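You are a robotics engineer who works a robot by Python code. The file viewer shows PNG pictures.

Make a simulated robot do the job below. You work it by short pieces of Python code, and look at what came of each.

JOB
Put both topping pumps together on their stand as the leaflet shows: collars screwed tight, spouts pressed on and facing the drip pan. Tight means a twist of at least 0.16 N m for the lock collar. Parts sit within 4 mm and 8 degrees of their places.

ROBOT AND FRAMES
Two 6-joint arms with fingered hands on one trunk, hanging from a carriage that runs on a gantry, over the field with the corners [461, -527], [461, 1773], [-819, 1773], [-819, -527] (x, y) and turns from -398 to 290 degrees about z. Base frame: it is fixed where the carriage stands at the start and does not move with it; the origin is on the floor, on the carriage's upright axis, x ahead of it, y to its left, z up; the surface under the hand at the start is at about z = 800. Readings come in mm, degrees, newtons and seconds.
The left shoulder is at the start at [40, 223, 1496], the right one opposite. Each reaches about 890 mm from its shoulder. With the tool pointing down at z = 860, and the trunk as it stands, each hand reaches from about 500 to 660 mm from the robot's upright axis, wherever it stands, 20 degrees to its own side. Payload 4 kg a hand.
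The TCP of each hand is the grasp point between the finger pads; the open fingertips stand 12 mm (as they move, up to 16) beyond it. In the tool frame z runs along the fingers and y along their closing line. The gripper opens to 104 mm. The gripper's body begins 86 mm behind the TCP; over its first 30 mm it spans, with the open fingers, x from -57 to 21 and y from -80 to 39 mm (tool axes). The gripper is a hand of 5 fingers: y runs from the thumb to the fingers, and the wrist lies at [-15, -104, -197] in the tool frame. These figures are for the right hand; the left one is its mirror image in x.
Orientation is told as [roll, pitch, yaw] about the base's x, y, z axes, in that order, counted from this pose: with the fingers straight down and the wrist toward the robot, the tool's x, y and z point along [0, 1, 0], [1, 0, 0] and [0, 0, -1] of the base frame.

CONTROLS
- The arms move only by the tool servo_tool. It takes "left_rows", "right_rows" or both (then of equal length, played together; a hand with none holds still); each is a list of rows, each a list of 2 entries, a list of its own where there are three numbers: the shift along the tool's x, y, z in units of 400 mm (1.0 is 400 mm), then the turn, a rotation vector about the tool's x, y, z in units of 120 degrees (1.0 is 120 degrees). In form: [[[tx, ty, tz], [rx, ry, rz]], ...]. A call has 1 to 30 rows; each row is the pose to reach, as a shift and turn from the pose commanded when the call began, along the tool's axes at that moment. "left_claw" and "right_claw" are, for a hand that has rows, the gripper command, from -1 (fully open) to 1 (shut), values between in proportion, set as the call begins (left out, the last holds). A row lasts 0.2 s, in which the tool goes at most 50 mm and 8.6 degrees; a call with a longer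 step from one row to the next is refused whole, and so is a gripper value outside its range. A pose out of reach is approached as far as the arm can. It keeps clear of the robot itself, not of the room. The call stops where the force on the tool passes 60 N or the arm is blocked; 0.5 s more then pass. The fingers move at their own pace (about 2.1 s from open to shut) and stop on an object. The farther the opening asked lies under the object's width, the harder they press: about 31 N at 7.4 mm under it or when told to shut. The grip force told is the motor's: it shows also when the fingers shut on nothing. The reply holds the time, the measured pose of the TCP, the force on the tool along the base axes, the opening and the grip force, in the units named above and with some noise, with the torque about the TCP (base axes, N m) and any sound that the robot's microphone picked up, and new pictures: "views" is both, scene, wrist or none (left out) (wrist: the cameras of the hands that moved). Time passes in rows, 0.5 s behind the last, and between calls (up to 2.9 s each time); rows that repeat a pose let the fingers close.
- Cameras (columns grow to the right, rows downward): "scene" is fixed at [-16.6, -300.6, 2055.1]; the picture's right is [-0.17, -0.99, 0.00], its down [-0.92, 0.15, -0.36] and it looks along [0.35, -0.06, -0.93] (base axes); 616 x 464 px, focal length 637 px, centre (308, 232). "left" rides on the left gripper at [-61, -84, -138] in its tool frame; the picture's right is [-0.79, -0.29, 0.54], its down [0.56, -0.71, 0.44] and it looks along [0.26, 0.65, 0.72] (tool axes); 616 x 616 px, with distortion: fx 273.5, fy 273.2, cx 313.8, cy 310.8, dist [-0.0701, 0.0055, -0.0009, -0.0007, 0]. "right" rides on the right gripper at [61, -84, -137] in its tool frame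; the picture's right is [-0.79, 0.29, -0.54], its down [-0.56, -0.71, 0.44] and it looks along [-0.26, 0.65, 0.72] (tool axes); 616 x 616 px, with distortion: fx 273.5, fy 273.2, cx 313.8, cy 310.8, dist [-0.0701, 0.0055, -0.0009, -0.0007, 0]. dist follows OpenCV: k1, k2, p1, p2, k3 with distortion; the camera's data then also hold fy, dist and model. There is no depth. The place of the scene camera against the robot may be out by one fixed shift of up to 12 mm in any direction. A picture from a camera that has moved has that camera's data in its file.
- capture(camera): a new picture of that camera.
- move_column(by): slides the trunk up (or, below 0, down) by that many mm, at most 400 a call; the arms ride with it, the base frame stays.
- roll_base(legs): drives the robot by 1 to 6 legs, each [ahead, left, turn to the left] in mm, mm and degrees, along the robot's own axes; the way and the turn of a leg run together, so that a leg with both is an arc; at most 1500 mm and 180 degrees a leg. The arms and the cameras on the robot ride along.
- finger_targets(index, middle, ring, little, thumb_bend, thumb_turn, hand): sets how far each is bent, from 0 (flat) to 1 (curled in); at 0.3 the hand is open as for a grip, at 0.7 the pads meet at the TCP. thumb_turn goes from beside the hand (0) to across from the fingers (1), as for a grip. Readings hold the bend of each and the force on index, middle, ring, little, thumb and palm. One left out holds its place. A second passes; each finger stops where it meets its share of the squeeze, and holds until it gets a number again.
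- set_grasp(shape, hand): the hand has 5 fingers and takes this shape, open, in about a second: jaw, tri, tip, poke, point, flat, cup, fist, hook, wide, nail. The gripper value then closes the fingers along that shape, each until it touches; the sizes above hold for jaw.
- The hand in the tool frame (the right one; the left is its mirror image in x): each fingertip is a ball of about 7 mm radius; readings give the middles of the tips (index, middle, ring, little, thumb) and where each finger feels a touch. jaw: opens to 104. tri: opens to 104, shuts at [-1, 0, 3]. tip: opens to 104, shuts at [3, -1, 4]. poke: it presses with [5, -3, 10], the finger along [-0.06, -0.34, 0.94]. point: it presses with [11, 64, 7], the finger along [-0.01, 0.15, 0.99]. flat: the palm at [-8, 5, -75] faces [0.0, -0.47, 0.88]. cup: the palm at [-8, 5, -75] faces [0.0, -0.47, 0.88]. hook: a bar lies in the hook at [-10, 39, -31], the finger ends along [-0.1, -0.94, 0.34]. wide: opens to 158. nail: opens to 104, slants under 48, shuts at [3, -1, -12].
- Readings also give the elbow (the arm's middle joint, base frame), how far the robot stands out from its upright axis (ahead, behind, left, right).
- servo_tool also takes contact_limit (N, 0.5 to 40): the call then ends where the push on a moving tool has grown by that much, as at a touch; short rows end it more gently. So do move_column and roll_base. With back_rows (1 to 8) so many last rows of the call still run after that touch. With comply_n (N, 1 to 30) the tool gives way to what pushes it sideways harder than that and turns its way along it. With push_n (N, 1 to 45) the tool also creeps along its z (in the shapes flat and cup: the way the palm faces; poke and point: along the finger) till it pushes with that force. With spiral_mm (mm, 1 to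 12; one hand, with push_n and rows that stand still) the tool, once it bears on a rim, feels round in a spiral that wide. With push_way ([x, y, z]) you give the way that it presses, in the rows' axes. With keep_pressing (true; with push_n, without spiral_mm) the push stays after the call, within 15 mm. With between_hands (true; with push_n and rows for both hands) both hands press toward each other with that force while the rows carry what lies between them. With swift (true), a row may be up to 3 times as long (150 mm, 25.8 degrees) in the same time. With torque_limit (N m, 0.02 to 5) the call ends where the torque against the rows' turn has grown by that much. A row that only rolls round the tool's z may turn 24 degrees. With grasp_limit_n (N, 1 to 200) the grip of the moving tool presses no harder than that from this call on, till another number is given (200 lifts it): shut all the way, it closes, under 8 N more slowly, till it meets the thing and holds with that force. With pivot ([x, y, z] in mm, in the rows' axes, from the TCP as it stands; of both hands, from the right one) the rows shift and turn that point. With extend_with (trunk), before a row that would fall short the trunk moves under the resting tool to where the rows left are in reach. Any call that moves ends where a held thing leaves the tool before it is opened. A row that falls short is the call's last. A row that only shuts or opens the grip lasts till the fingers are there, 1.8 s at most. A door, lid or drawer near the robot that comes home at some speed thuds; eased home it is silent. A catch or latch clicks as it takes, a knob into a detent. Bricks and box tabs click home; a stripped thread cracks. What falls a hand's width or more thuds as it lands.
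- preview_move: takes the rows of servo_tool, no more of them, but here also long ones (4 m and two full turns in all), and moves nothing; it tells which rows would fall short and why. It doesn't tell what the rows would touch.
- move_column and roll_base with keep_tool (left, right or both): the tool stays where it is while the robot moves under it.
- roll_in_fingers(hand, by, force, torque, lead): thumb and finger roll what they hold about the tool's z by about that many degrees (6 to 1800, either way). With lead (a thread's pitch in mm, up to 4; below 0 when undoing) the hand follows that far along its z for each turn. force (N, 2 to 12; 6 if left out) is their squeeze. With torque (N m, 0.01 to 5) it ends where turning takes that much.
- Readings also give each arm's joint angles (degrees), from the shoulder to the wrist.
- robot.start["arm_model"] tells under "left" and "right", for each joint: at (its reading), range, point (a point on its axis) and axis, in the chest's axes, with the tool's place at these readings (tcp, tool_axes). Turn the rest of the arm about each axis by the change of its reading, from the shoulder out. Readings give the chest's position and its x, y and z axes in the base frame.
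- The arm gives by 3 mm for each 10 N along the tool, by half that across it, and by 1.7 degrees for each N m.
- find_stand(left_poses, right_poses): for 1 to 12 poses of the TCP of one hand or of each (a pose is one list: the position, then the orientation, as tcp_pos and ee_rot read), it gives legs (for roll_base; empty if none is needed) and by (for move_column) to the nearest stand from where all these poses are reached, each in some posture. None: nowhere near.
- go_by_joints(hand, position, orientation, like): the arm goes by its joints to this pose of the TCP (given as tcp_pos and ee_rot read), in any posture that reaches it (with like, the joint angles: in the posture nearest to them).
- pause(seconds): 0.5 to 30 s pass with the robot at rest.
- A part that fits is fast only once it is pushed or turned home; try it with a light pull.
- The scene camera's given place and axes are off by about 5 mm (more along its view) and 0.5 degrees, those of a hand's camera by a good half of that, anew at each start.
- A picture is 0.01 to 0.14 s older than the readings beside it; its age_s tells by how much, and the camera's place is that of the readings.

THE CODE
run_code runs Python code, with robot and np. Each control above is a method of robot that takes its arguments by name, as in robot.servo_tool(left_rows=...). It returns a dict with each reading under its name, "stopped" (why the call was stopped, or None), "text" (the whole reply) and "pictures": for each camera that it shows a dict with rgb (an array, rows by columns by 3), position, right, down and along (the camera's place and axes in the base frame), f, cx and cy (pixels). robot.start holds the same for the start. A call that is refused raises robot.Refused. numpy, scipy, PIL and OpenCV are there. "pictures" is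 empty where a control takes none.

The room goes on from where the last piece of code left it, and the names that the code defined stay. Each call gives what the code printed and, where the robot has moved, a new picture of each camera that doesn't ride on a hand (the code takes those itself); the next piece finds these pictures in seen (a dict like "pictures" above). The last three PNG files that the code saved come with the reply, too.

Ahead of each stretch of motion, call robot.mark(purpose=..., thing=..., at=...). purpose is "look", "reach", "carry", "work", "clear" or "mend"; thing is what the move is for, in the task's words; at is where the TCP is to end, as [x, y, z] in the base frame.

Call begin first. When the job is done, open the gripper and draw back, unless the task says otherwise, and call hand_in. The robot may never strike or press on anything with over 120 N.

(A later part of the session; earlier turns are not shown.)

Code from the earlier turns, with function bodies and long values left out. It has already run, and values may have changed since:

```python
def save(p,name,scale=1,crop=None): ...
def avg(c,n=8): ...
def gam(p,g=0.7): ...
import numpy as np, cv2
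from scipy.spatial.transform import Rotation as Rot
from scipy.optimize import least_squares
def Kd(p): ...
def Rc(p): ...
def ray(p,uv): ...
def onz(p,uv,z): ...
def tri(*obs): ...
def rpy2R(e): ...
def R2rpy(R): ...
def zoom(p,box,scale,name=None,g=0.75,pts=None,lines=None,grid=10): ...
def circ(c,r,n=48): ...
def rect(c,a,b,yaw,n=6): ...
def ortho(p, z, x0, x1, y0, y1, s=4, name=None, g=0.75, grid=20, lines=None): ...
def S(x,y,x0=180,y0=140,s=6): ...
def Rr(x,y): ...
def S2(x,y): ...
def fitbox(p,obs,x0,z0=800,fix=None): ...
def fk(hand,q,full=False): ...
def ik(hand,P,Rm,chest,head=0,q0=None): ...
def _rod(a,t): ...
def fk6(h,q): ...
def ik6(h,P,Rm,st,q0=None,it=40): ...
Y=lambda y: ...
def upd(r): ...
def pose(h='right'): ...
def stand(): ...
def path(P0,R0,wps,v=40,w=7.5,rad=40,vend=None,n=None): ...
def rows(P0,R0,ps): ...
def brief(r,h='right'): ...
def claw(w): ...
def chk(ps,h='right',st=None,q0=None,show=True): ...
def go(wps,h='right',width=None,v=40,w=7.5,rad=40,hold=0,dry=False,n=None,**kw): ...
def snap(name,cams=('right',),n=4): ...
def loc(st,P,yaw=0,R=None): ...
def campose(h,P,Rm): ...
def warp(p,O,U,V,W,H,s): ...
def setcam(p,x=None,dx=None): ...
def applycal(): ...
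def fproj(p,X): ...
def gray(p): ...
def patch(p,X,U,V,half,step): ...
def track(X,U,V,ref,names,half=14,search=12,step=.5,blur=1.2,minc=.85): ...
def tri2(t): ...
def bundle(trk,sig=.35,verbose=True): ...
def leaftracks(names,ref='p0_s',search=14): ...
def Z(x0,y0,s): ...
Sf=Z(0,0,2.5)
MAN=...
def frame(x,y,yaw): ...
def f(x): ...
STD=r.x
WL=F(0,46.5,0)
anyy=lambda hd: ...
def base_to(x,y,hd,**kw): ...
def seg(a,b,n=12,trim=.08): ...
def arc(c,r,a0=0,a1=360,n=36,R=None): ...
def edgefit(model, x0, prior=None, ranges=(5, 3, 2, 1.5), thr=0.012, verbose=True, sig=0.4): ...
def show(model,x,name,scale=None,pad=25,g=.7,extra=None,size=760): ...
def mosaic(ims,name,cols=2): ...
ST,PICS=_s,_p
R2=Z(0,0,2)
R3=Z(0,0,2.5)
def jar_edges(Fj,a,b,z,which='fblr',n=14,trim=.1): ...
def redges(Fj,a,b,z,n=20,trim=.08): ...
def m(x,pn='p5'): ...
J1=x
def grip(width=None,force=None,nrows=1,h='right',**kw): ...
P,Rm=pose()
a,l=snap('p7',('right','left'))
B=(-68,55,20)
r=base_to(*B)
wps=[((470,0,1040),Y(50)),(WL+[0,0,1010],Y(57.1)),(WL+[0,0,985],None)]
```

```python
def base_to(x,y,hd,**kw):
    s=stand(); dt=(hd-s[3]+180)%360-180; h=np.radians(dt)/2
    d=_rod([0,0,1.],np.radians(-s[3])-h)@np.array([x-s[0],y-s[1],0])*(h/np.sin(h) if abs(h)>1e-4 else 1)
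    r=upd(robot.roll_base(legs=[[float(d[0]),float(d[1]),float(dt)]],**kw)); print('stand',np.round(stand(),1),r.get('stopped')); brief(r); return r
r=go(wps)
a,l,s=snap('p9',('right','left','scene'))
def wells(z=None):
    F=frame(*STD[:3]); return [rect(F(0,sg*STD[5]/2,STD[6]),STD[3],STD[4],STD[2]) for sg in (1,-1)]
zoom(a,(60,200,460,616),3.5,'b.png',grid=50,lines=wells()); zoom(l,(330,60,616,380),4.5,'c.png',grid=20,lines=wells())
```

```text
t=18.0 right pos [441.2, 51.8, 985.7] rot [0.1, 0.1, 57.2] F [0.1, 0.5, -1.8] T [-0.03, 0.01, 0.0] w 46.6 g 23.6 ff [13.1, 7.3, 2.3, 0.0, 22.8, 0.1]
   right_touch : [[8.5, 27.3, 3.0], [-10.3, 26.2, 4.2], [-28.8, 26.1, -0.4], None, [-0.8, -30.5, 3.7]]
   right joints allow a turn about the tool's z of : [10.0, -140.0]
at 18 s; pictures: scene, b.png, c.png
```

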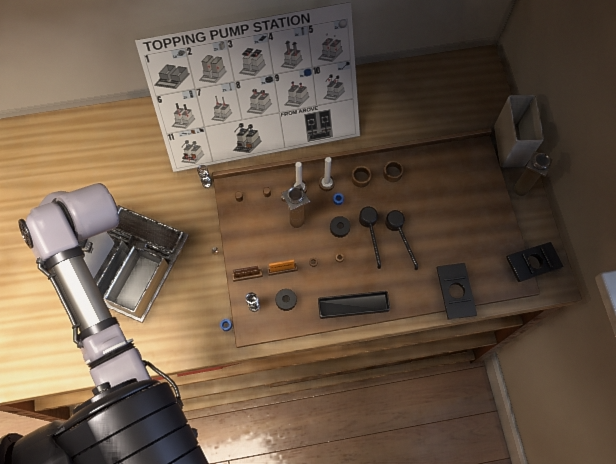

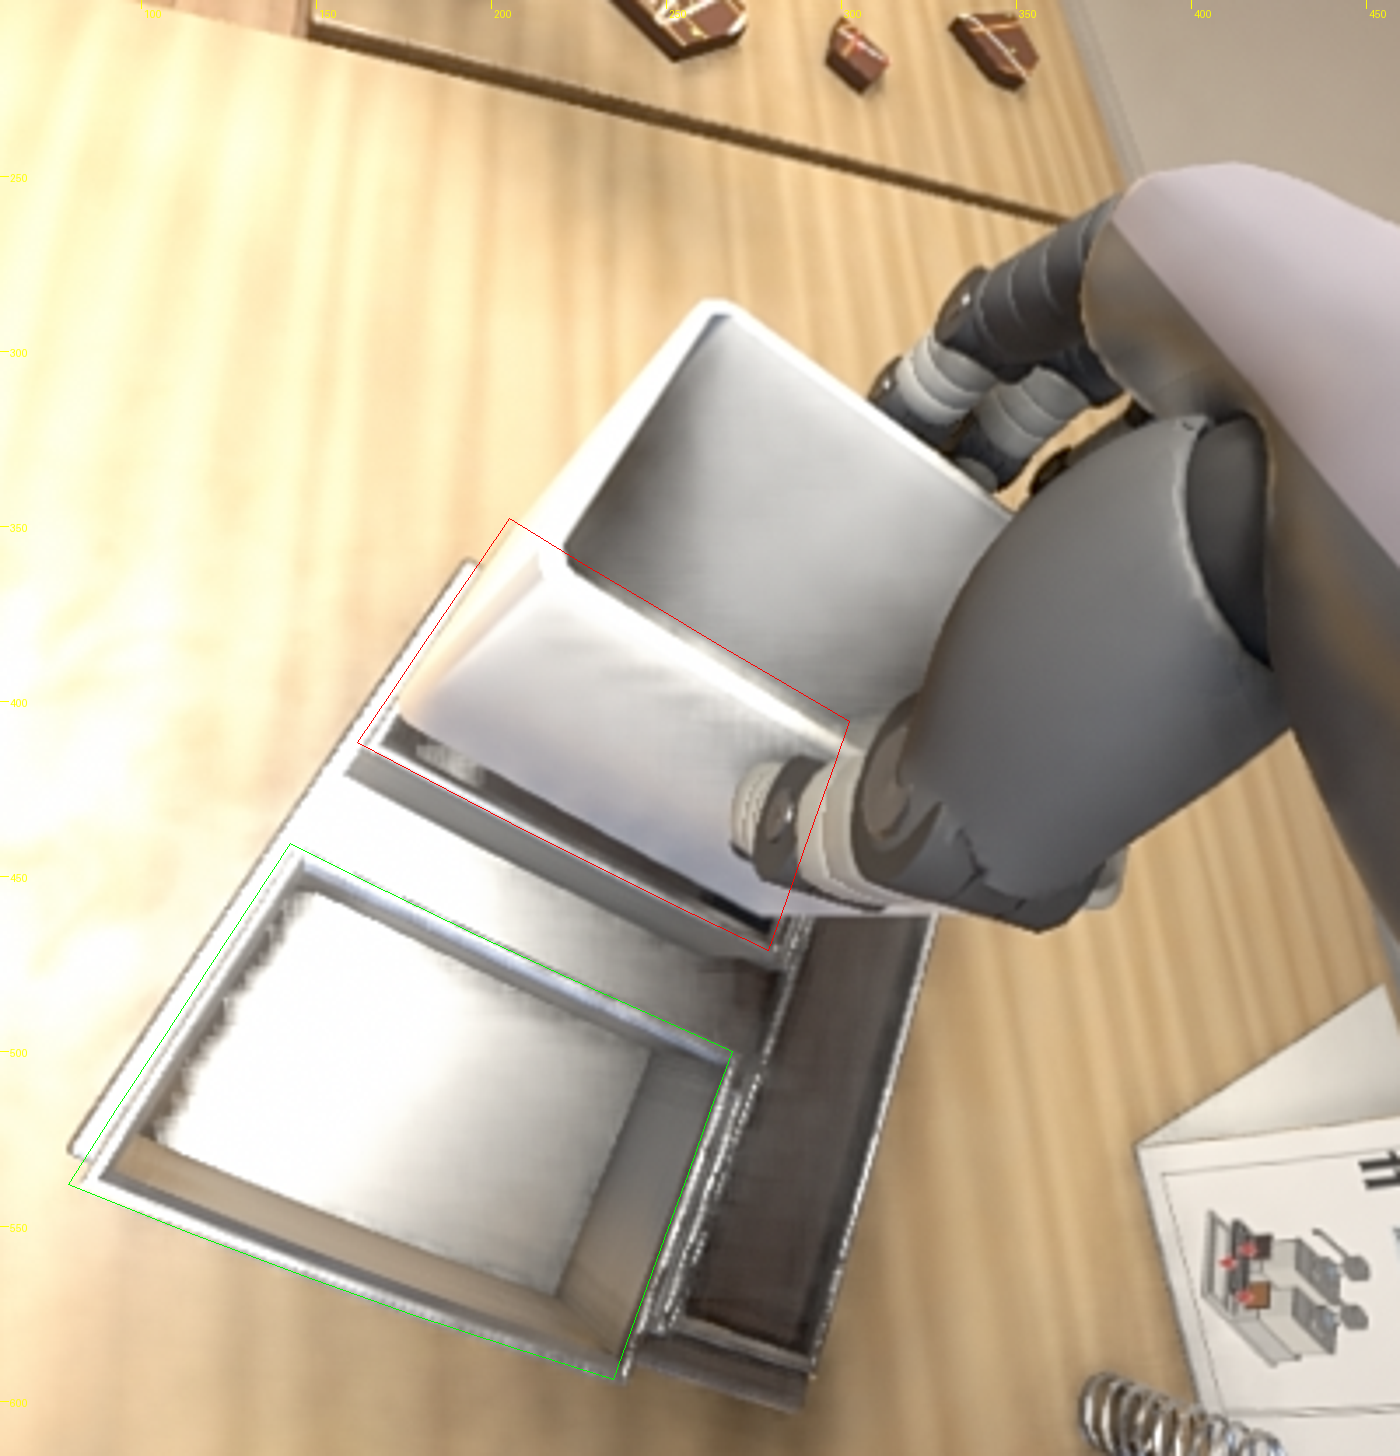

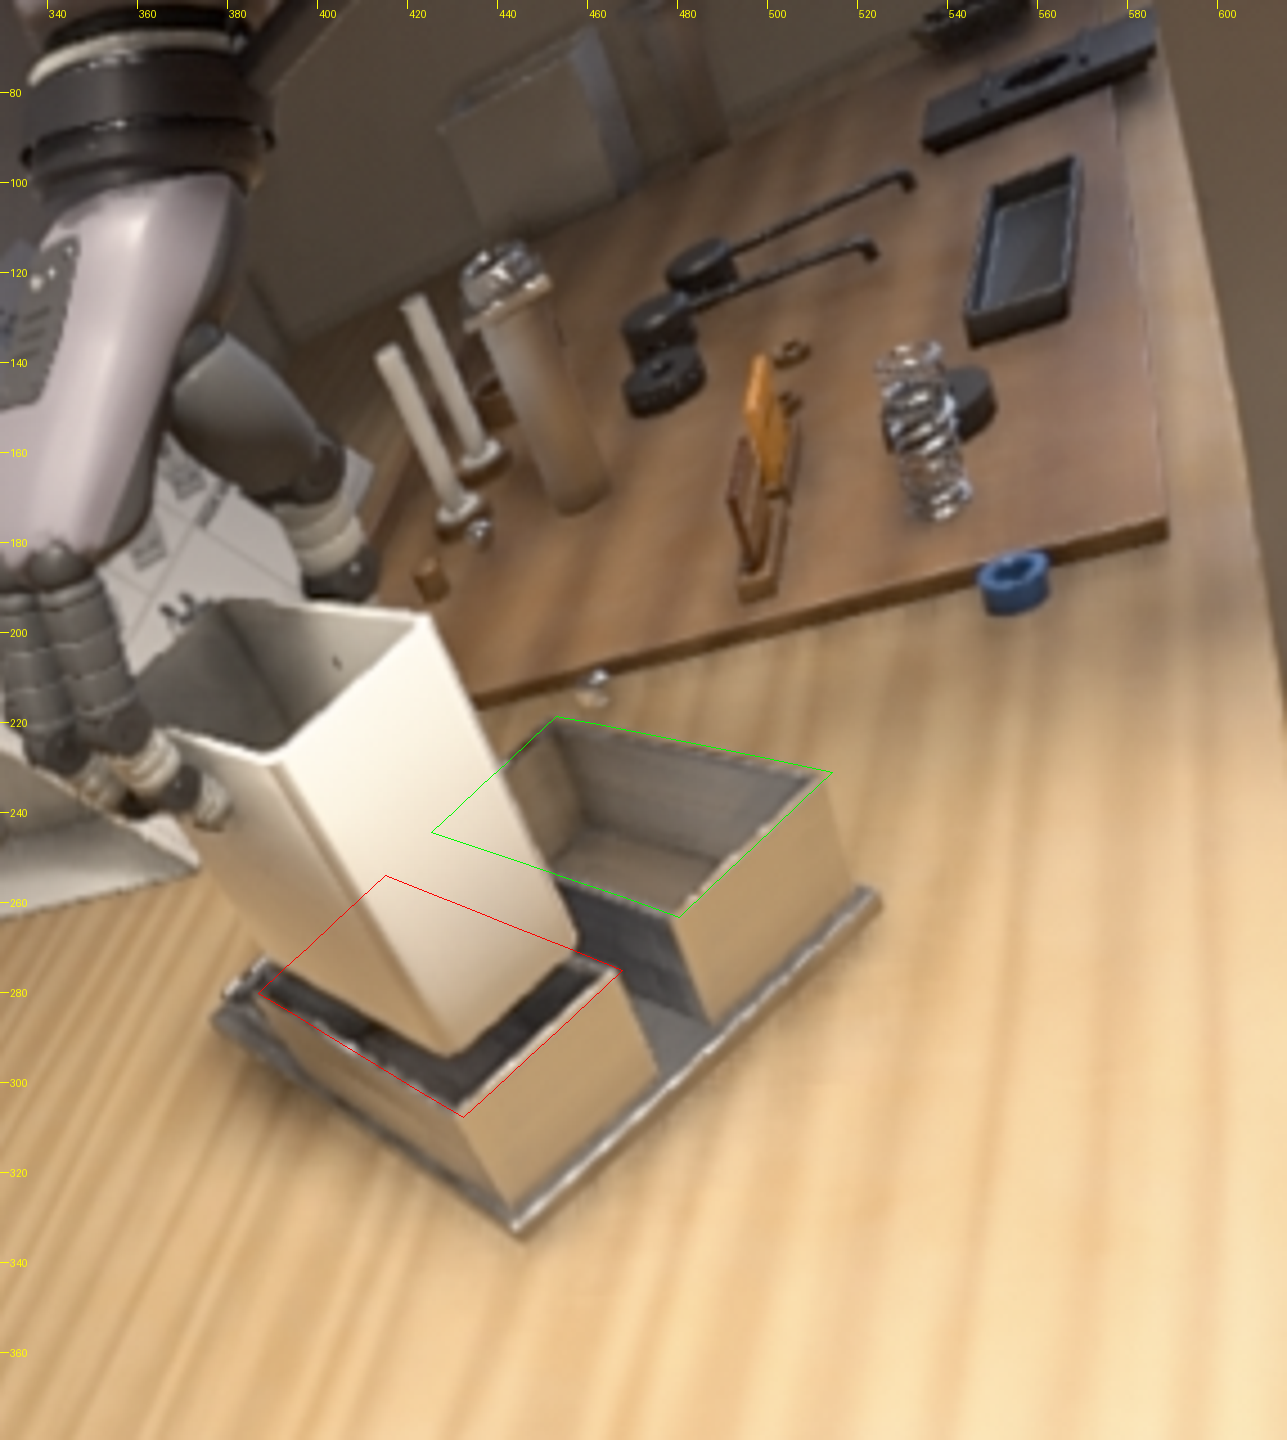

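```python
LN=['p0_r','p1_r','p1_l','p2_r','p2_l','p7_r','p8_r','p8_l','p9_r']
LT=leaftracks(LN,search=5); print(len(LT),[sum(n in t for t in LT) for n in LN])
R9=Z(60,200,3.5); L9=Z(330,60,4.5)
MAN['wL_fr'].update(p9_r=R9(771,949)); MAN['wL_br'].update(p9_r=R9(362,747),p9_l=L9(620,970)); MAN['wL_bl'].update(p9_l=L9(463,1115)); MAN['wL_fl'].update(p9_l=L9(255,997))
MAN['wR_bl'].update(p9_r=R9(296,852),p9_l=L9(677,918)); MAN['wR_fl'].update(p9_r=R9(733,1055)); MAN['wR_fr'].update(p9_r=R9(620,1381),p9_l=L9(555,716))
MAN['pl1'].update(p9_l=L9(389,352)); MAN['pl2'].update(p9_l=L9(414,301)); MAN['blue1'].update(p9_l=L9(1012,571)); MAN['lid1h'].update(p9_l=L9(1037,72))
# chocolate pieces seen by both hands
ex=np.array([1.,0,0]); ey=np.array([0,1.,0]); CT=[]
for uv in [(353,352),(420,401),(467,485),(390,508),(518,578)]:
    Xc=onz(PICS['p0_l'],np.array(uv,float),805)
    t=track(Xc,ex,ey,'p0_l',['p9_r','p8_r'],half=22,search=10,blur=1.5,minc=.8); print(Xc,t and list(t))
    if t: CT.append(t)
X=bundle(LT+CT+list(MAN.values()))
PT={k:tri2(t)[0] for k,t in MAN.items()}
for k,t in MAN.items():
    if k[0]=='w': print(k,*tri2(t))
r=least_squares(f,STD); print(r.x,np.abs(r.fun).max()); STD=r.x
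```

```text
93 [85, 74, 71, 53, 63, 40, 62, 39, 10]
[748.1 475.1 805. ] ['p0_l', 'p9_r']
[619.4 415.5 805. ] None
[503.9 416.4 805. ] ['p0_l', 'p9_r']
[514.3 520.9 805. ] None
[406.8 416.8 805. ] None
scene [ 7.91  3.26 -3.59  0.16  0.17 -0.49] sd [2.17 2.83 2.15 0.13 0.1  0.08]
right [ 2.48 -4.23  0.79 -0.06  0.02  0.13] sd [1.1  0.89 1.26 0.09 0.08 0.08]
left [ 1.58  1.22  1.15 -0.06 -0.08 -0.1 ] sd [1.28 1.25 1.16 0.1  0.1  0.09]
  p0_l 2 med 0.12 max 0.12 [ 0.01 -0.02  0.03 -0.01  0.01  0.03]
  p0_r 103 med 0.08 max 1.25 [-0.24 -0.08  0.3  -0.05 -0.05 -0.03]
  p0_s 122 med 0.11 max 1.01 [ 0.  0. -0.  0.  0. -0.]
  p1_l 92 med 0.09 max 0.85 [ 0.15 -0.07  0.06  0.   -0.05 -0.06]
  p1_r 86 med 0.06 max 0.79 [ 0.28  0.04 -0.29 -0.03  0.1   0.32]
  p2_l 63 med 0.06 max 0.25 [-0.03  0.11 -0.06  0.11 -0.01  0.04]
  p2_r 58 med 0.07 max 0.46 [-0.43 -0.09  0.09 -0.04  0.14  0.12]
  p3_l 8 med 0.15 max 0.34 [-0.02 -0.02 -0.01  0.04  0.08  0.04]
  p3_r 4 med 0.13 max 0.23 [-0.04 -0.09  0.03 -0.02  0.02 -0.09]
  p7_r 40 med 0.10 max 0.23 [ 0.44  0.06  0.01  0.19 -0.25 -0.29]
  p8_l 39 med 0.06 max 0.32 [ 0.04 -0.11 -0.   -0.13 -0.05 -0.06]
  p8_r 62 med 0.05 max 0.56 [ 0.01  0.08 -0.11  0.04 -0.06  0.07]
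  p9_l 9 med 0.20 max 1.10 [-0.12  0.12 -0.01 -0.02  0.01 -0.  ]
  p9_r 17 med 0.18 max 2.19 [ 0.02  0.03 -0.02 -0.09  0.1  -0.07]
wL_fl [512.3  46.3 863.2] [0.47, 0.38, 0.51, 0.22]
wL_fr [475.  -10.9 864.2] [0.42, 0.69, 0.09, 1.72]
wL_bl [411.9 110.2 864.6] [0.19, 0.53, 0.56]
wL_br [374.8  53.7 864.3] [0.05, 0.38, 0.09, 0.15]
wR_fl [460.4 -31.4 864.1] [0.54, 0.41, 0.91, 0.56]
wR_fr [424.2 -88.4 864.6] [0.28, 0.13, 0.12, 0.72, 0.38]
wR_bl [361.3  32.5 863.2] [0.26, 0.23, 0.56, 0.18]
[418.1  11.  -32.9 118.6  67.7  92.9 864.1] 0.8808424966754274
at 18 s; pictures: none, as the robot has not moved
```

```python
def sil(pn,A,B,r,side,n=12,trim=.08):
    C=seg(A,B,n,trim); d=np.array(B,float)-A; N=np.cross(d,C-PICS[pn]['position']); N/=np.linalg.norm(N,axis=1)[:,None]
    return C+side*r*N
def silout(pn,A,B,r,ctr,**k):
    a=sil(pn,A,B,r,1,**k); b=sil(pn,A,B,r,-1,**k); m=(np.array(A)+B)/2
    return a if (a.mean(0)-m)@(m-ctr)>0 else b
def frame6(x):
    Rm=Rot.from_euler('xyz',x[3:6],degrees=True).as_matrix(); o=np.array(x[:3],float)
    return lambda a,b,z: o+Rm@np.array([a,b,z],float)
JA,JB,JH=110.4,58.0,120.
def m(x):
    Fj=frame6(x[:6]); F=frame(*x[6:9]); zw=x[9]; A,Bw,pt,tw=x[10:14]; a,b,h=x[14:17]
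    FL=lambda u,v,z:F(u,v+pt/2,z); FR=lambda u,v,z:F(u,v-pt/2,z)
    T=redges(Fj,a,b,h); Ti=redges(Fj,a-5.6,b-5.6,h); Bo=redges(Fj,a,b,0)
    Lo=redges(FL,A,Bw,zw); Li=redges(FL,A-2*tw,Bw-2*tw,zw); Ro=redges(FR,A,Bw,zw); Ri=redges(FR,A-2*tw,Bw-2*tw,zw)
    vs=lambda pn,su,sv,z0,z1: silout(pn,Fj(su*(a/2-5),sv*(b/2-5),z0),Fj(su*(a/2-5),sv*(b/2-5),z1),5,Fj(0,0,(z0+z1)/2))
    o=[('p9_r',C,0) for C in [T['l'][8:],Ti['b'],Bo['r'][3:],vs('p9_r',1,-1,0,30),T['f'][-3:],Lo['r'],Li['r'],Ri['r'],Ri['b'],Ro['r'],Ro['l'],Li['f'][-3:]]]
    o+=[('p9_l',C,0) for C in [T['r'][10:],Ti['b'],Ti['l'][13:],Bo['l'],Bo['b'],vs('p9_l',-1,-1,0,120),vs('p9_l',1,1,0,40),Li['l'],Li['b'],Ro['r'],Ri['b'],Ro['l'][13:],Ro['f'][10:]]]
    return o
x0=np.r_[441,50,881,0,0,-32.9,STD[:3],864,118.6,67.7,93,3,JA,JB,JH]
x=edgefit(m,x0,prior=[4,4,3,2,2,2,2,2,1,1,1,1,1,.5,.4,.4,1],ranges=(4,3,2,1.5)); show(m,x,'a.png',g=1.3,size=1000)
F=frame(*x[6:9]); d=x[:3]-F(0,x[12]/2,0); print('offset u,v',d@(F(1,0,0)-F(0,0,0)),d@(F(0,1,0)-F(0,0,0)),'yaw',x[5]-x[8])
```

```text
fit [438.13  51.71 883.89   0.27   1.33 -33.76 419.94  10.59 -33.3  865.19 117.74  65.29  91.79   0.11 109.16  56.88 118.09] sd [0.19 0.14 0.21 0.08 0.15 0.09 0.12 0.09 0.05 0.14 0.28 0.09 0.08 0.06 0.25 0.14 0.29] n 370 med 0.13 inl 0.92
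offset u,v -7.3635053398973325 -1.5339496910656027 yaw -0.4656307381163458
at 18 s; pictures: a.png
```

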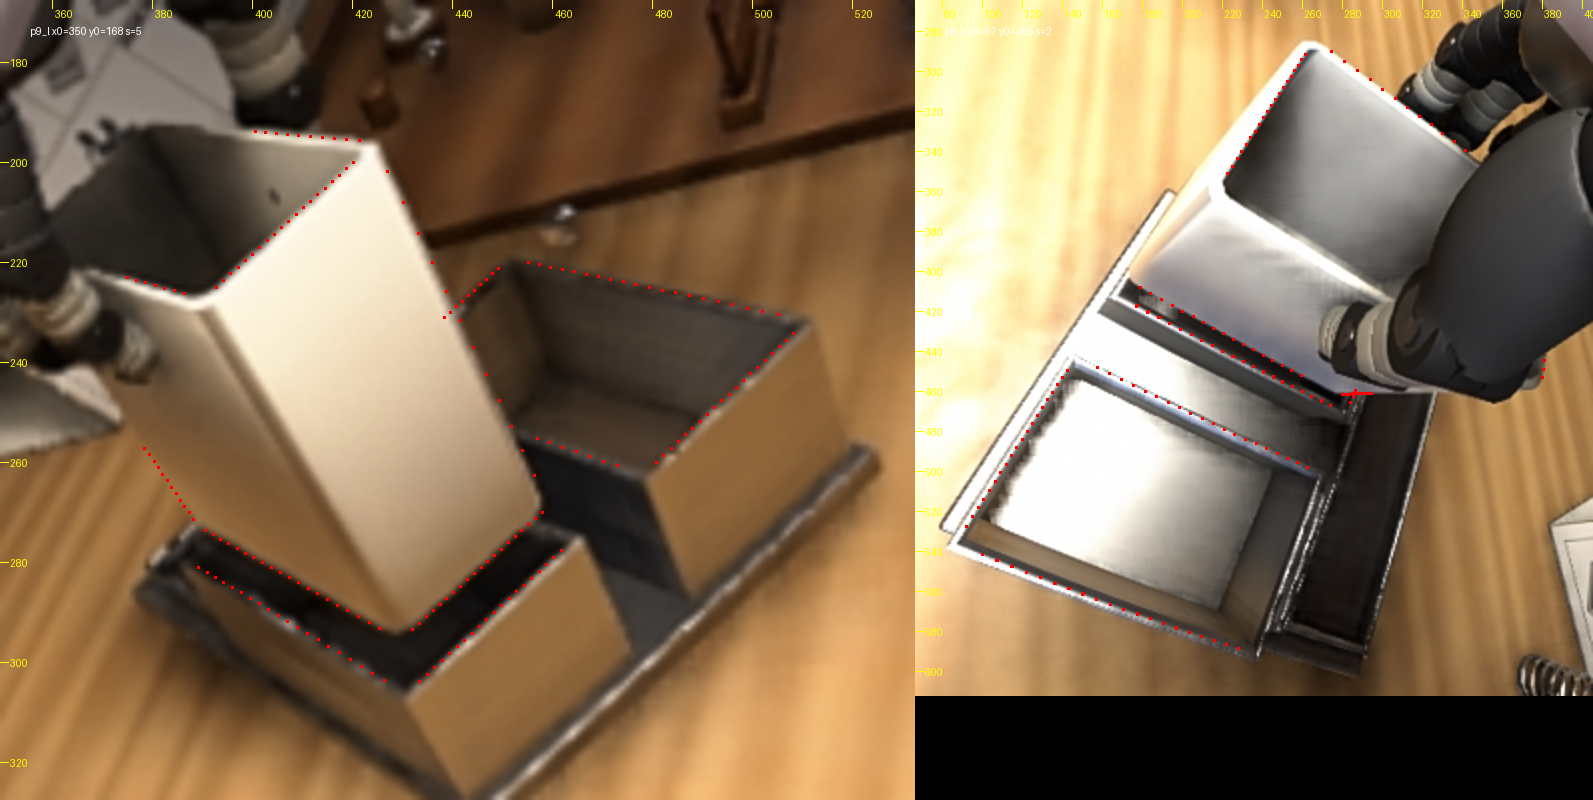

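```python
def m(x):
    Fj=frame6(x[:6]); F=frame(*x[6:9]); zw=x[9]; A,Bw,pt,tw=x[10:14]; a,b,h=x[14:17]
    FL=lambda u,v,z:F(u,v+pt/2,z); FR=lambda u,v,z:F(u,v-pt/2,z)
    T=redges(Fj,a,b,h); Ti=redges(Fj,a-5.6,b-5.6,h); Bo=redges(Fj,a,b,0)
    Lo=redges(FL,A,Bw,zw); Li=redges(FL,A-2*tw,Bw-2*tw,zw); Ro=redges(FR,A,Bw,zw); Ri=redges(FR,A-2*tw,Bw-2*tw,zw)
    vs=lambda pn,su,sv,z0,z1: silout(pn,Fj(su*(a/2-5),sv*(b/2-5),z0),Fj(su*(a/2-5),sv*(b/2-5),z1),5,Fj(0,0,(z0+z1)/2))
    o=[('p9_r',C,0) for C in [T['l'][8:],Ti['b'],Bo['r'][3:],vs('p9_r',1,-1,0,60),T['f'][-3:],Li['r'],Ri['r'],Ri['b'],Ri['f'],Li['f'][-3:],Li['b'][-3:]]]
    o+=[('p9_l',C,0) for C in [T['r'][10:],Ti['b'],Ti['l'][13:],Bo['l'],Bo['b'],vs('p9_l',-1,-1,0,120),vs('p9_l',1,1,0,40),Li['l'],Li['b'],Ro['r'],Ri['b']]]
    o+=[('p9_l',seg(FL(-A/2,-Bw/2,zw),FL(-A/2,-Bw/2,815)),0),('p9_l',seg(FR(-A/2,Bw/2,zw),FR(-A/2,Bw/2,815)),0),('p9_l',seg(FL(-A/2,Bw/2,zw),FL(-A/2,Bw/2,815)),0)]
    return o
x0=np.r_[438.5,51.5,883,0,1,-33.5,STD[:3],864,118.6,67.7,93,3,JA,JB,JH]
x=edgefit(m,x0,prior=[4,4,3,2,2,2,2,2,1,1,.5,.5,.5,.1,.4,.4,1],ranges=(2,1.5,1.5)); show(m,x,'a.png',g=1.3,scale=4)
F=frame(*x[6:9]); d=x[:3]-F(0,x[12]/2,0); print('offset u,v',d@(F(1,0,0)-F(0,0,0)),d@(F(0,1,0)-F(0,0,0)),'yaw',x[5]-x[8])
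```

```text
fit [438.17  51.7  883.95   0.33   1.34 -33.85 418.36  11.02 -33.62 864.32 118.71  69.18  92.08   2.58 109.29  56.97 118.  ] sd [0.19 0.14 0.21 0.08 0.15 0.09 0.08 0.11 0.07 0.16 0.22 0.18 0.1  0.08 0.24 0.13 0.29] n 343 med 0.23 inl 0.94
offset u,v -6.03087059622096 -1.200842504146532 yaw -0.2305844429644921
at 18 s; pictures: none, as the robot has not moved
```

View /workdir/runs/start0/a.png

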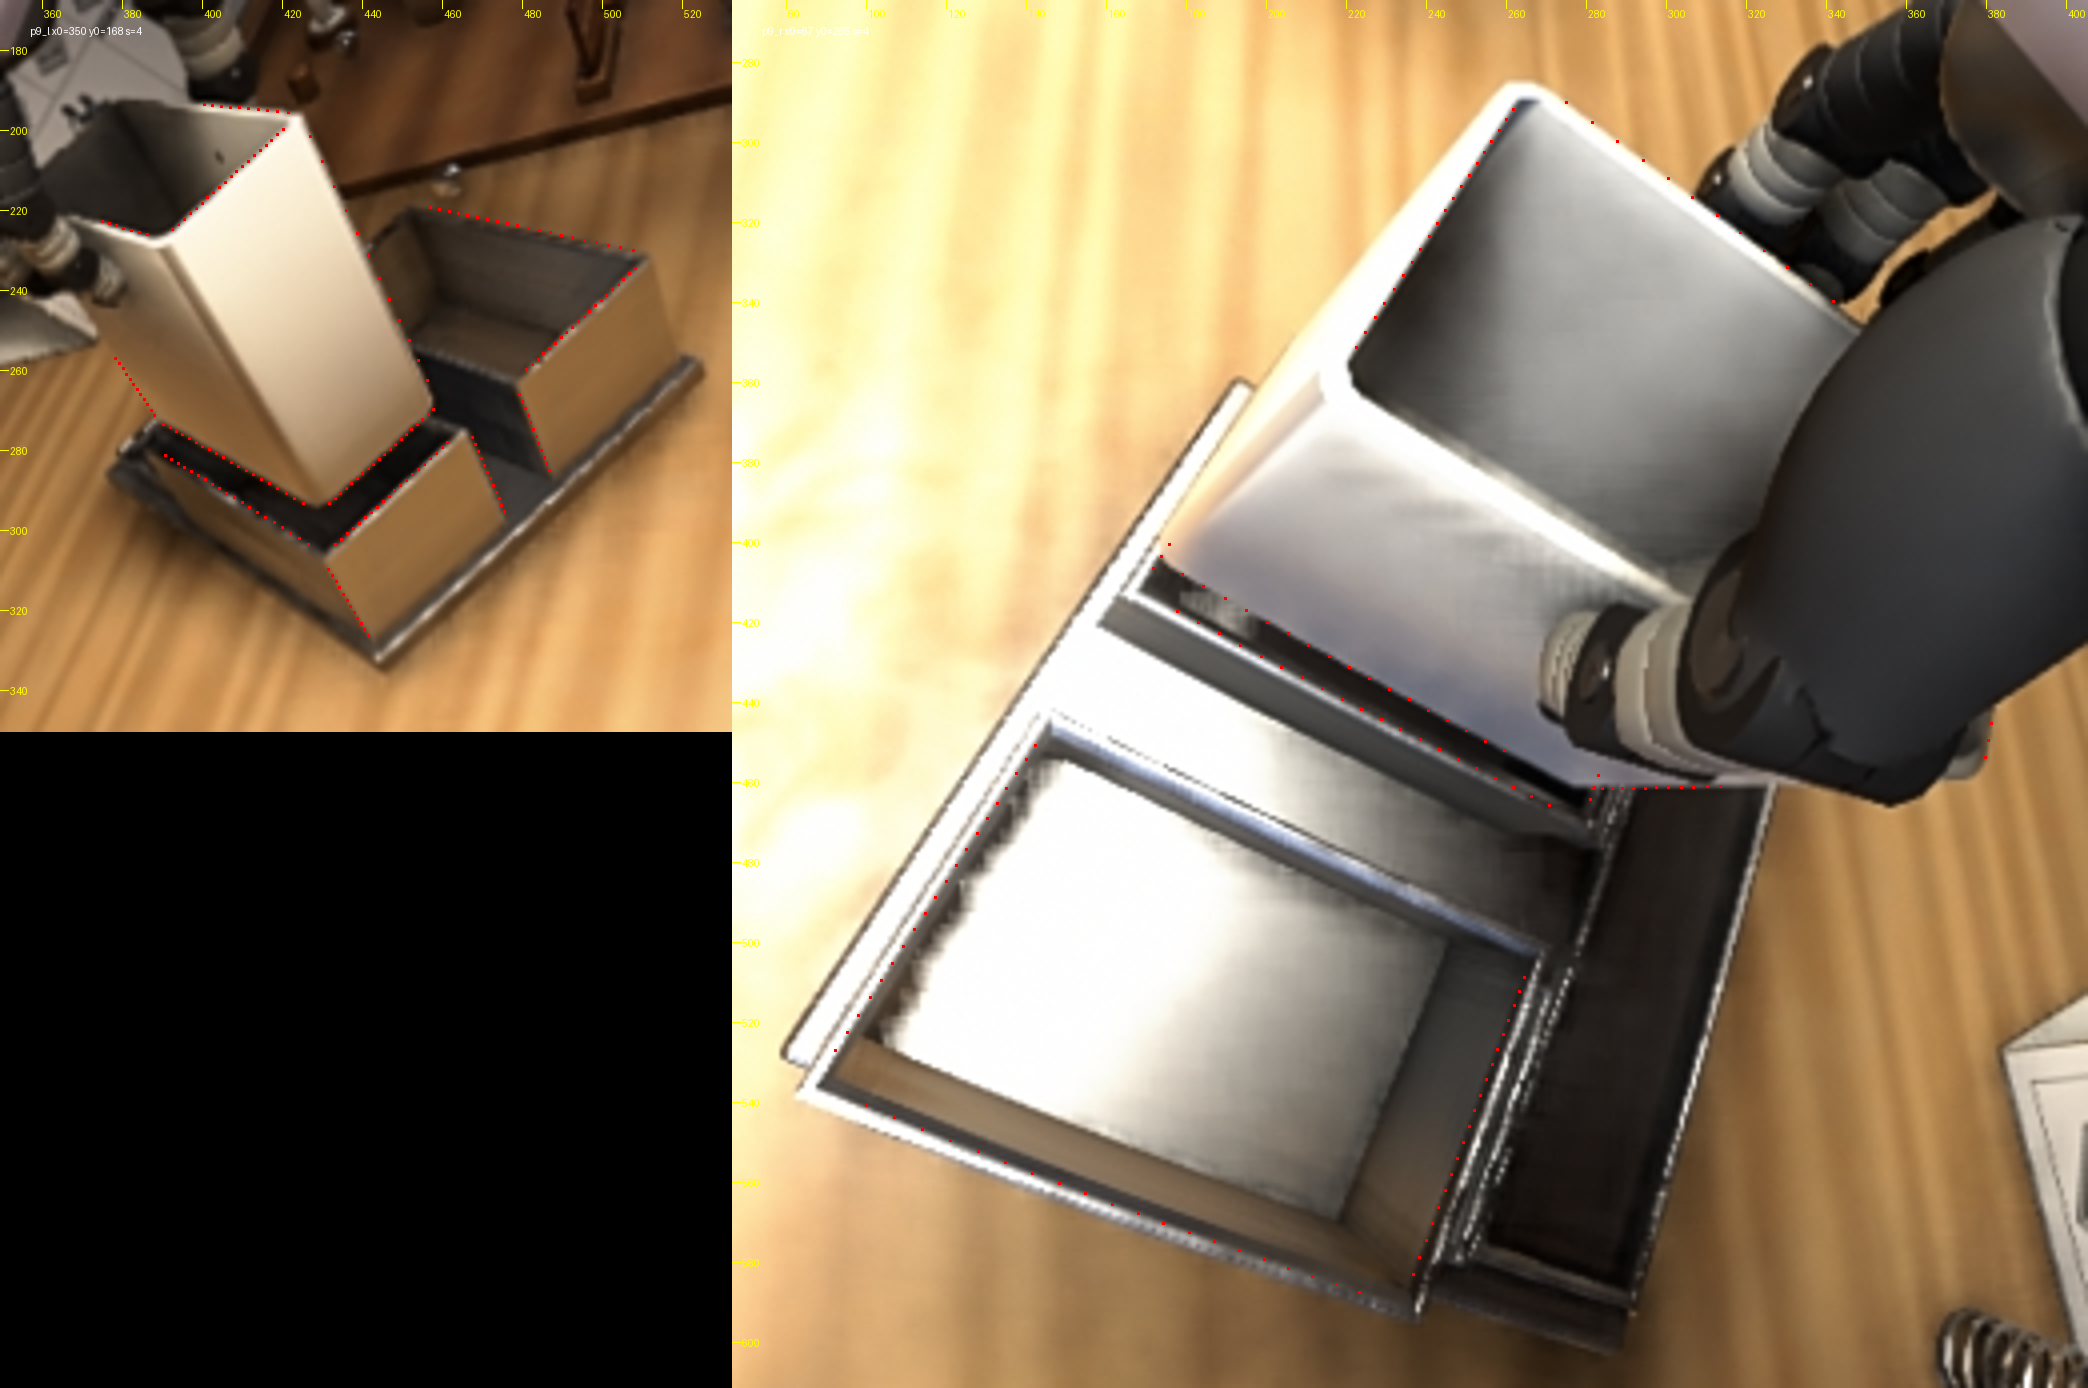

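```python
def retarget(on,Rn,og,Rg,h='right'):
    P,Rm=pose(h); D=Rg@Rn.T; return np.array(og,float)+D@(P-np.array(on,float)),D@Rm
E=lambda *e: Rot.from_euler('xyz',e,degrees=True).as_matrix()
STD=np.r_[418.2,11.0,-33.2,118.7,68,92.6,864.2]; F=frame(*STD[:3]); WL=F(0,46.3,0); WR=F(0,-46.3,0)
Pg,Rg=retarget([438.5,51.6,883.5],E(.2,1.0,-33.6),WL+[0,0,883.5],E(0,0,-33.2)); print(Pg,R2rpy(Rg))
r=go([(Pg+[0,0,-10],Rg),(Pg+[0,0,-79],Rg)],v=8,rad=4,contact_limit=5)
a,l=snap('p10',('right','left'))
zoom(a,(60,200,460,616),2.5,'b.png',grid=50,lines=wells(),g=1.2); zoom(l,(330,160,560,360),5,'c.png',grid=20,lines=wells())
```

```text
[445.   51.2 985.7] [-0.9  0.3 57.6]
t=21.8 right pos [444.7, 51.7, 914.6] rot [-0.8, 0.5, 57.7] F [1.0, -0.2, -1.1] T [-0.01, -0.01, 0.01] w 46.7 g 23.3 ff [13.4, 7.5, 2.5, 0.0, 23.2, 0.0]
   STOPPED: stopped in row 12 (right hand): the force on the tool changed by as much as was asked; the commanded pose now lies on the row's line, as far along as the tool got
   right_touch : [[7.9, 26.0, 4.2], [-10.6, 26.6, 3.9], [-28.2, 25.6, -0.6], None, [-0.2, -31.2, 2.9]]
   right joints allow a turn about the tool's z of : [20.0, -80.0]
   stopped in row 12 (right hand) : the force on the tool changed by as much as was asked; the commanded pose now lies on the row's line, as far along as the tool got
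at 22 s; pictures: scene, b.png, c.png
```

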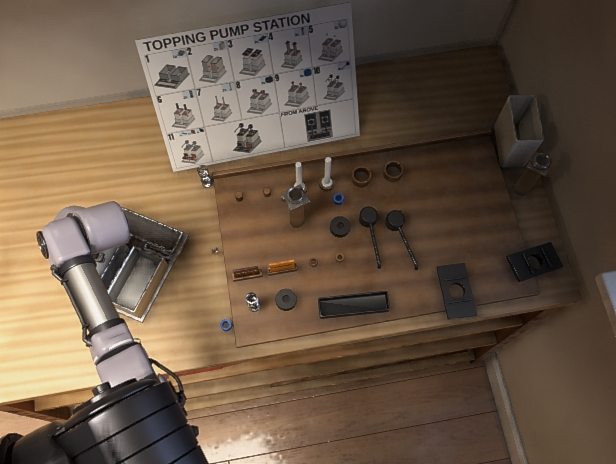

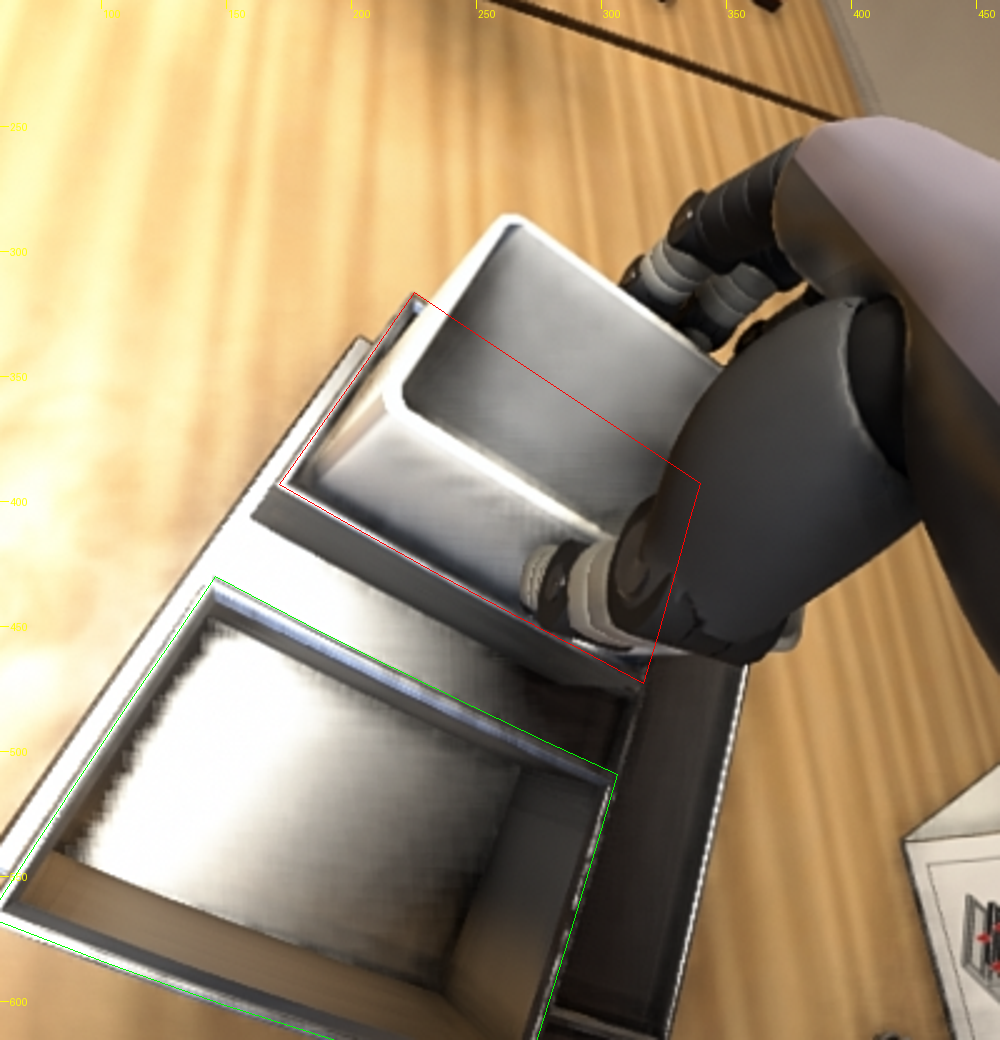

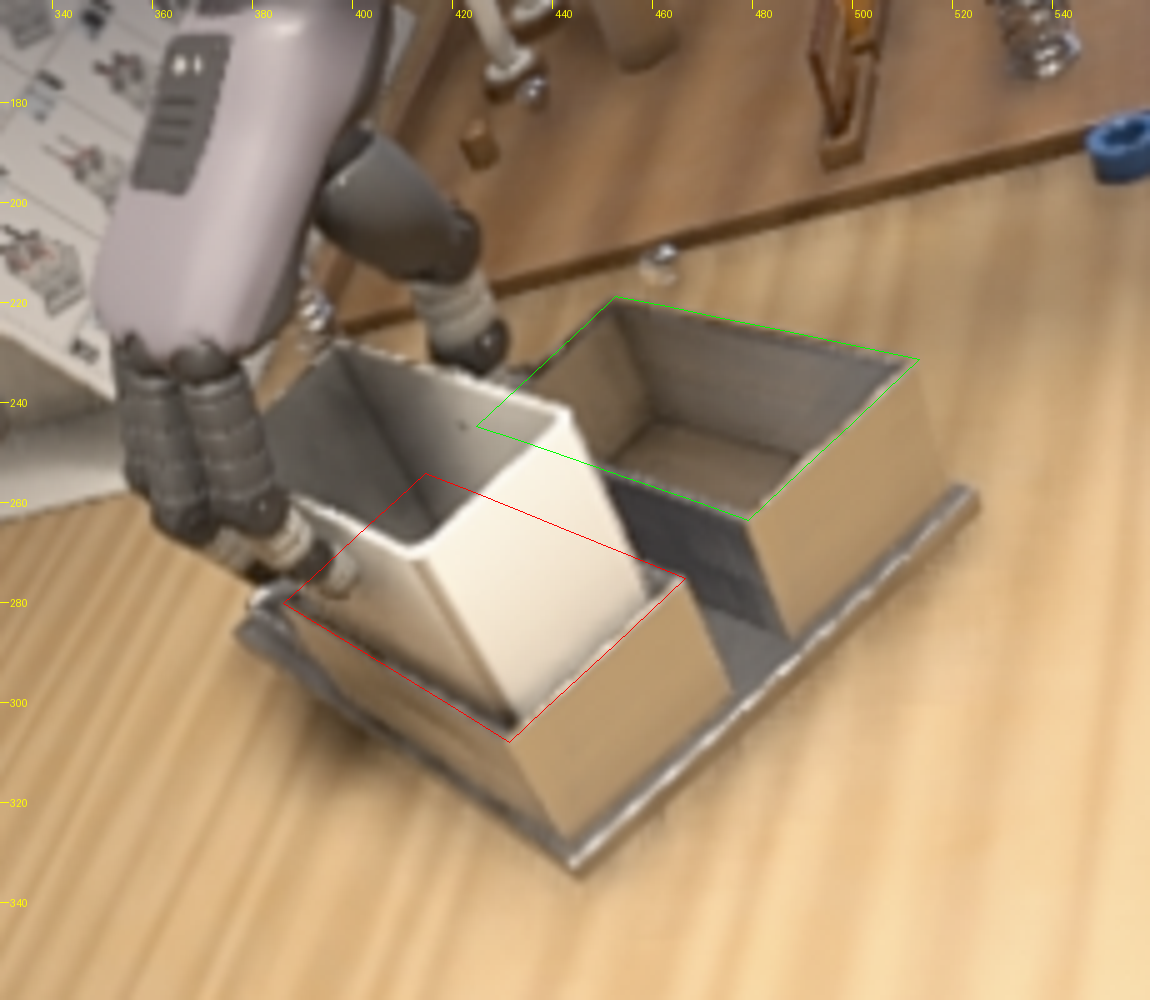

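```python
robot.mark(purpose='clear',thing='jar',at=[445,52,975])
P,Rm=pose()
wps=[(P+[0,0,0.5],None),(P+[0,0,60],None),((480,-130,1030),Y(10)),((470,-250,1030),Y(-35))]
P0,R0=pose(); ps=[(P0,R0)]*4+path(P0,R0,wps[1:]); chk(ps)
r=upd(robot.servo_tool(right_rows=rows(P0,R0,ps),right_claw=claw(78))); brief(r)
snap('p11',('right','left'))
# vertical corner line of the two walls
def vline(obs):
    A=[];b=[]
    for n,uv in obs:
        p=PICS[n]; v=ray(p,np.array(uv,float)); nn=np.array([-v[1],v[0]]); nn/=np.linalg.norm(nn); A.append(nn); b.append(nn@p['position'][:2])
    A=np.array(A); x=np.linalg.lstsq(A,np.array(b),rcond=None)[0]; return x,A@x-b
print(vline([('p3_r',R3(650,215)),('p3_r',R3(735,20)),('p1_r',Sf(1300,530)),('p1_r',Sf(1500,392)),('p1_l',R2(560,250)),('p1_l',R2(620,325)),('p0_s',Sf(1272,45)),('p2_r',R2(1100,322)),('p7_r',Z(0,100,2.5)(1100,148))]))
R7=Z(0,100,2.5); L7=Z(300,0,4)
print('sill top corner',tri((PICS['p7_r'],R7(1252,1157)),(PICS['p7_l'],L7(836,136))))
print('sill bottom corner',tri((PICS['p7_r'],R7(1206,1142)),(PICS['p7_l'],L7(838,184))))
zoom(PICS['p11_l'],(330,160,560,360),4,'c.png',grid=20,lines=wells())
```

```text
chk right rows 20 err 0.0 margin (17, 5) qend [ -2.6  19.9 102.8 -11.4 -79.9  59.1] elbow ymin -267.0 xmax 91.0 zmin 1155.0
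t=28.1 right pos [469.0, -249.2, 1028.9] rot [0.4, -0.3, -35.1] F [0.2, 0.4, 0.0] T [-0.02, 0.01, -0.02] w 77.5 g 0.0 ff [0.0, 0.1, 0.1, 0.0, 0.0, 0.0]
   right joints allow a turn about the tool's z of : [70.0, -160.0]
(array([ 862.2, -917.3]), array([-0.5, -1. , -1.6, -4.7, -3.2,  5.7,  2. , -1. ,  4.4]))
sill top corner (array([ 219.9, -862.5,  980.2]), [1.27, 0.7])
sill bottom corner (array([ 224.3, -862.7,  956.7]), [2.17, 1.23])
at 28 s; pictures: scene, c.png
```

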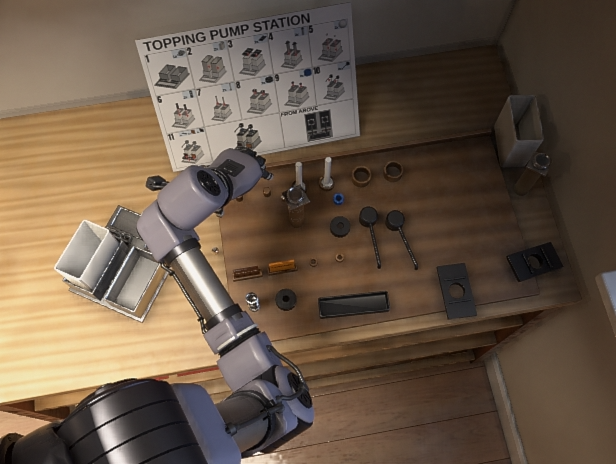

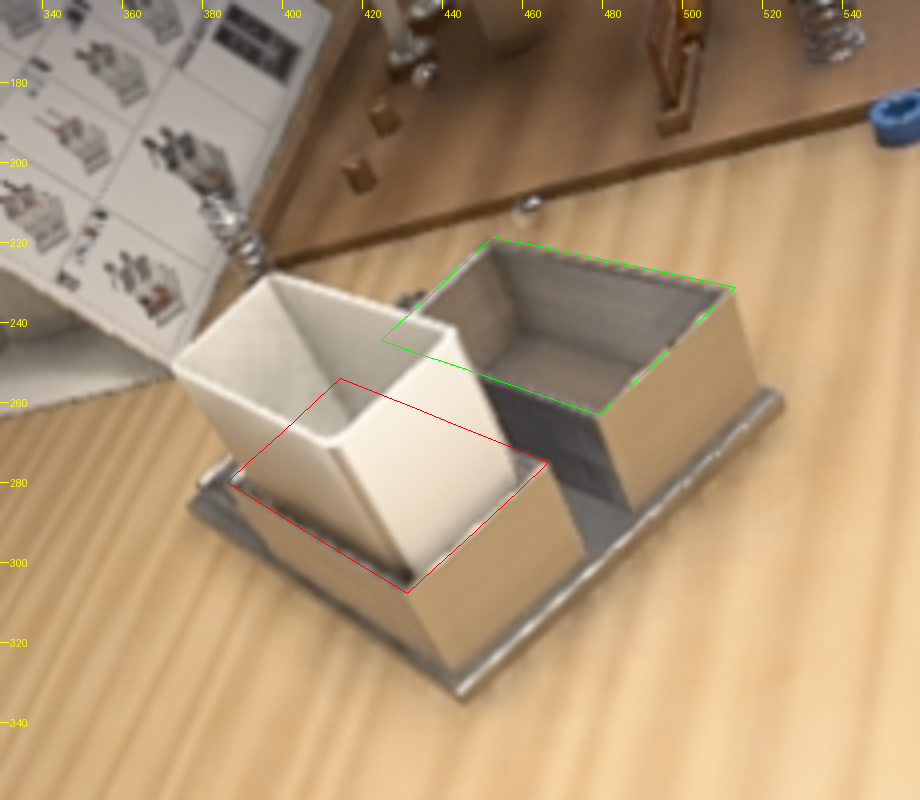

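```python
J2=np.array([577,-860,-7.7]); Fj=frame(*J2); G=Fj(6,27.6,910); Rg=rpy2R([0,-7,J2[2]-90])
for st in [(110,-250,1496,0),(120,-270,1496,0),(100,-240,1496,-8),(130,-260,1496,5)]:
    for P in [G,G+[0,0,60],G+[-30,80,160]]:
        q,e,mar,pts=ik6('right',P,Rg,st); print(st,P,q,round(e),round(mar),pts[2])
    P,Rm=pose(); s=stand(); Rh=_rod([0,0,1.],np.radians(st[3]-s[3])); print('  hand after drive',Rh@(P-s[:3])+st[:3], 'left',Rh@(pose('left')[0]-s[:3])+st[:3])
# hand shape seen from the side
p=PICS['p7_l']; Pt,Rt=PICS['p7_r']['tcp']
def ontool(p,uv,x):
    o=Rt.T@(p['position']-Pt); v=Rt.T@ray(p,uv); return o+v*(x-o[0])/v[0]
for n,uv,xx in [('idx PIP',(333,291),10),('idx knuckle',(315,178),12),('thumb IP',(523,215),0),('thumb MCP',(492,125),0),('thumb tip',(537,275),0),('thumb base',(415,50),0)]: print(n,ontool(p,L7(*uv),xx))
```

```text
(110, -250, 1496, 0) [ 586.6 -833.5  910. ] [ 28.8  17.4  30.7 -32.5 -64.  104.6] 0 11 [ 334.6 -575.7 1222.7]
(110, -250, 1496, 0) [ 586.6 -833.5  970. ] [ 22.7  19.6  52.2 -26.7 -77.4  96.1] 0 32 [ 302.9 -588.2 1208.5]
(110, -250, 1496, 0) [ 556.6 -753.5 1070. ] [  13.9   15.9   86.5  -29.2 -102.2   87.4] 0 13 [ 258.9 -567.2 1182. ]
  hand after drive [ 545.7 -705.9 1028.1] left [ 631.5 -151.7 1051.1]
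(120, -270, 1496, 0) [ 586.6 -833.5  910. ] [ 23.7  16.1  40.1 -31.6 -68.8 103.8] 0 20 [ 320.5 -588.5 1205.4]
(120, -270, 1496, 0) [ 586.6 -833.5  970. ] [ 19.2  18.2  58.2 -27.2 -80.7  96.3] 0 34 [ 296.2 -600.7 1197.4]
(120, -270, 1496, 0) [ 556.6 -753.5 1070. ] [  12.1   13.5   89.7  -31.6 -103.7   87.1] 0 11 [ 259.7 -573.3 1175.2]
  hand after drive [ 555.7 -725.9 1028.1] left [ 641.5 -171.7 1051.1]
(100, -240, 1496, -8) [ 586.6 -833.5  910. ] [ 44.5  11.1   5.6 -46.3 -52.5 111.8] 19 -14 [ 363.7 -569.9 1287.4]
(100, -240, 1496, -8) [ 586.6 -833.5  970. ] [ 37.   11.6  31.8 -37.5 -68.2  97.1] 0 12 [ 323.9 -566.3 1245.1]
(100, -240, 1496, -8) [ 556.6 -753.5 1070. ] [ 23.8   6.2  74.4 -38.4 -94.6  82.8] 0 20 [ 267.6 -526.5 1195.3]
  hand after drive [ 468.  -752.1 1028.1] left [ 630.2 -215.2 1051.1]
(130, -260, 1496, 5) [ 586.6 -833.5  910. ] [ 15.   22.1  49.3 -23.6 -72.  104.4] 0 29 [ 312.  -598.1 1196. ]
(130, -260, 1496, 5) [ 586.6 -833.5  970. ] [ 10.7  25.5  65.8 -18.7 -83.6  99.4] 0 31 [ 289.4 -618.7 1196.6]
(130, -260, 1496, 5) [ 556.6 -753.5 1070. ] [   3.9   23.2   96.8  -21.2 -108.    94. ] 0 7 [ 252.9 -609.2 1182.6]
  hand after drive [ 603.8 -676.2 1028.1] left [ 641.  -116.6 1051.1]
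idx PIP [ 10.   43.4 -32.7]
idx knuckle [ 12.   25.8 -73.5]
thumb IP [  0.  -41.3 -15.3]
thumb MCP [  0.  -43.5 -49.1]
thumb tip [  0.  -37.4   7.2]
thumb base [  0.  -27.8 -86.7]
at 28 s; pictures: none, as the robot has not moved
```

```python
robot.mark(purpose='reach',thing='jar',at=[587,-833,910])
r=base_to(120,-265,2)
snap('p12',('right','left'))
r=go([(G+[0,8,70],Rg),(G+[0,0,40],Rg)],width=34)
print(r['right_fingertips'])
a,s=snap('p13',('right','scene'))
Lr=[rect(Fj(0,0,921),110,58,J2[2]),rect(Fj(0,0,801),110,58,J2[2])]
zoom(a,(100,200,500,600),3.5,'b.png',grid=50,lines=Lr,g=.6)
```

```text
stand [ 117.2 -262.1 1496.4    2. ] None
t=30.6 right pos [567.9, -703.4, 1028.8] rot [0.4, -0.3, -52.5] F [0.1, -0.2, -0.1] T [0.0, -0.01, -0.01] w 77.5 g 0.1 ff [0.1, 0.0, 0.0, 0.1, 0.0, 0.2]
t=32.8 right pos [585.7, -834.6, 949.3] rot [-0.1, -7.1, -97.7] F [0.4, 0.0, -0.2] T [-0.01, -0.01, 0.02] w 34.7 g 0.1 ff [0.0, 0.1, 0.1, 0.1, 0.0, 0.1]
   right joints allow a turn about the tool's z of : [30.0, -150.0]
[[8.3, 23.3, 4.1], [-10.1, 24.0, 4.3], [-28.4, 23.9, -0.1], [-47.8, 25.0, -12.1], [0.0, -24.4, 3.4]]
at 33 s; pictures: scene, b.png
```

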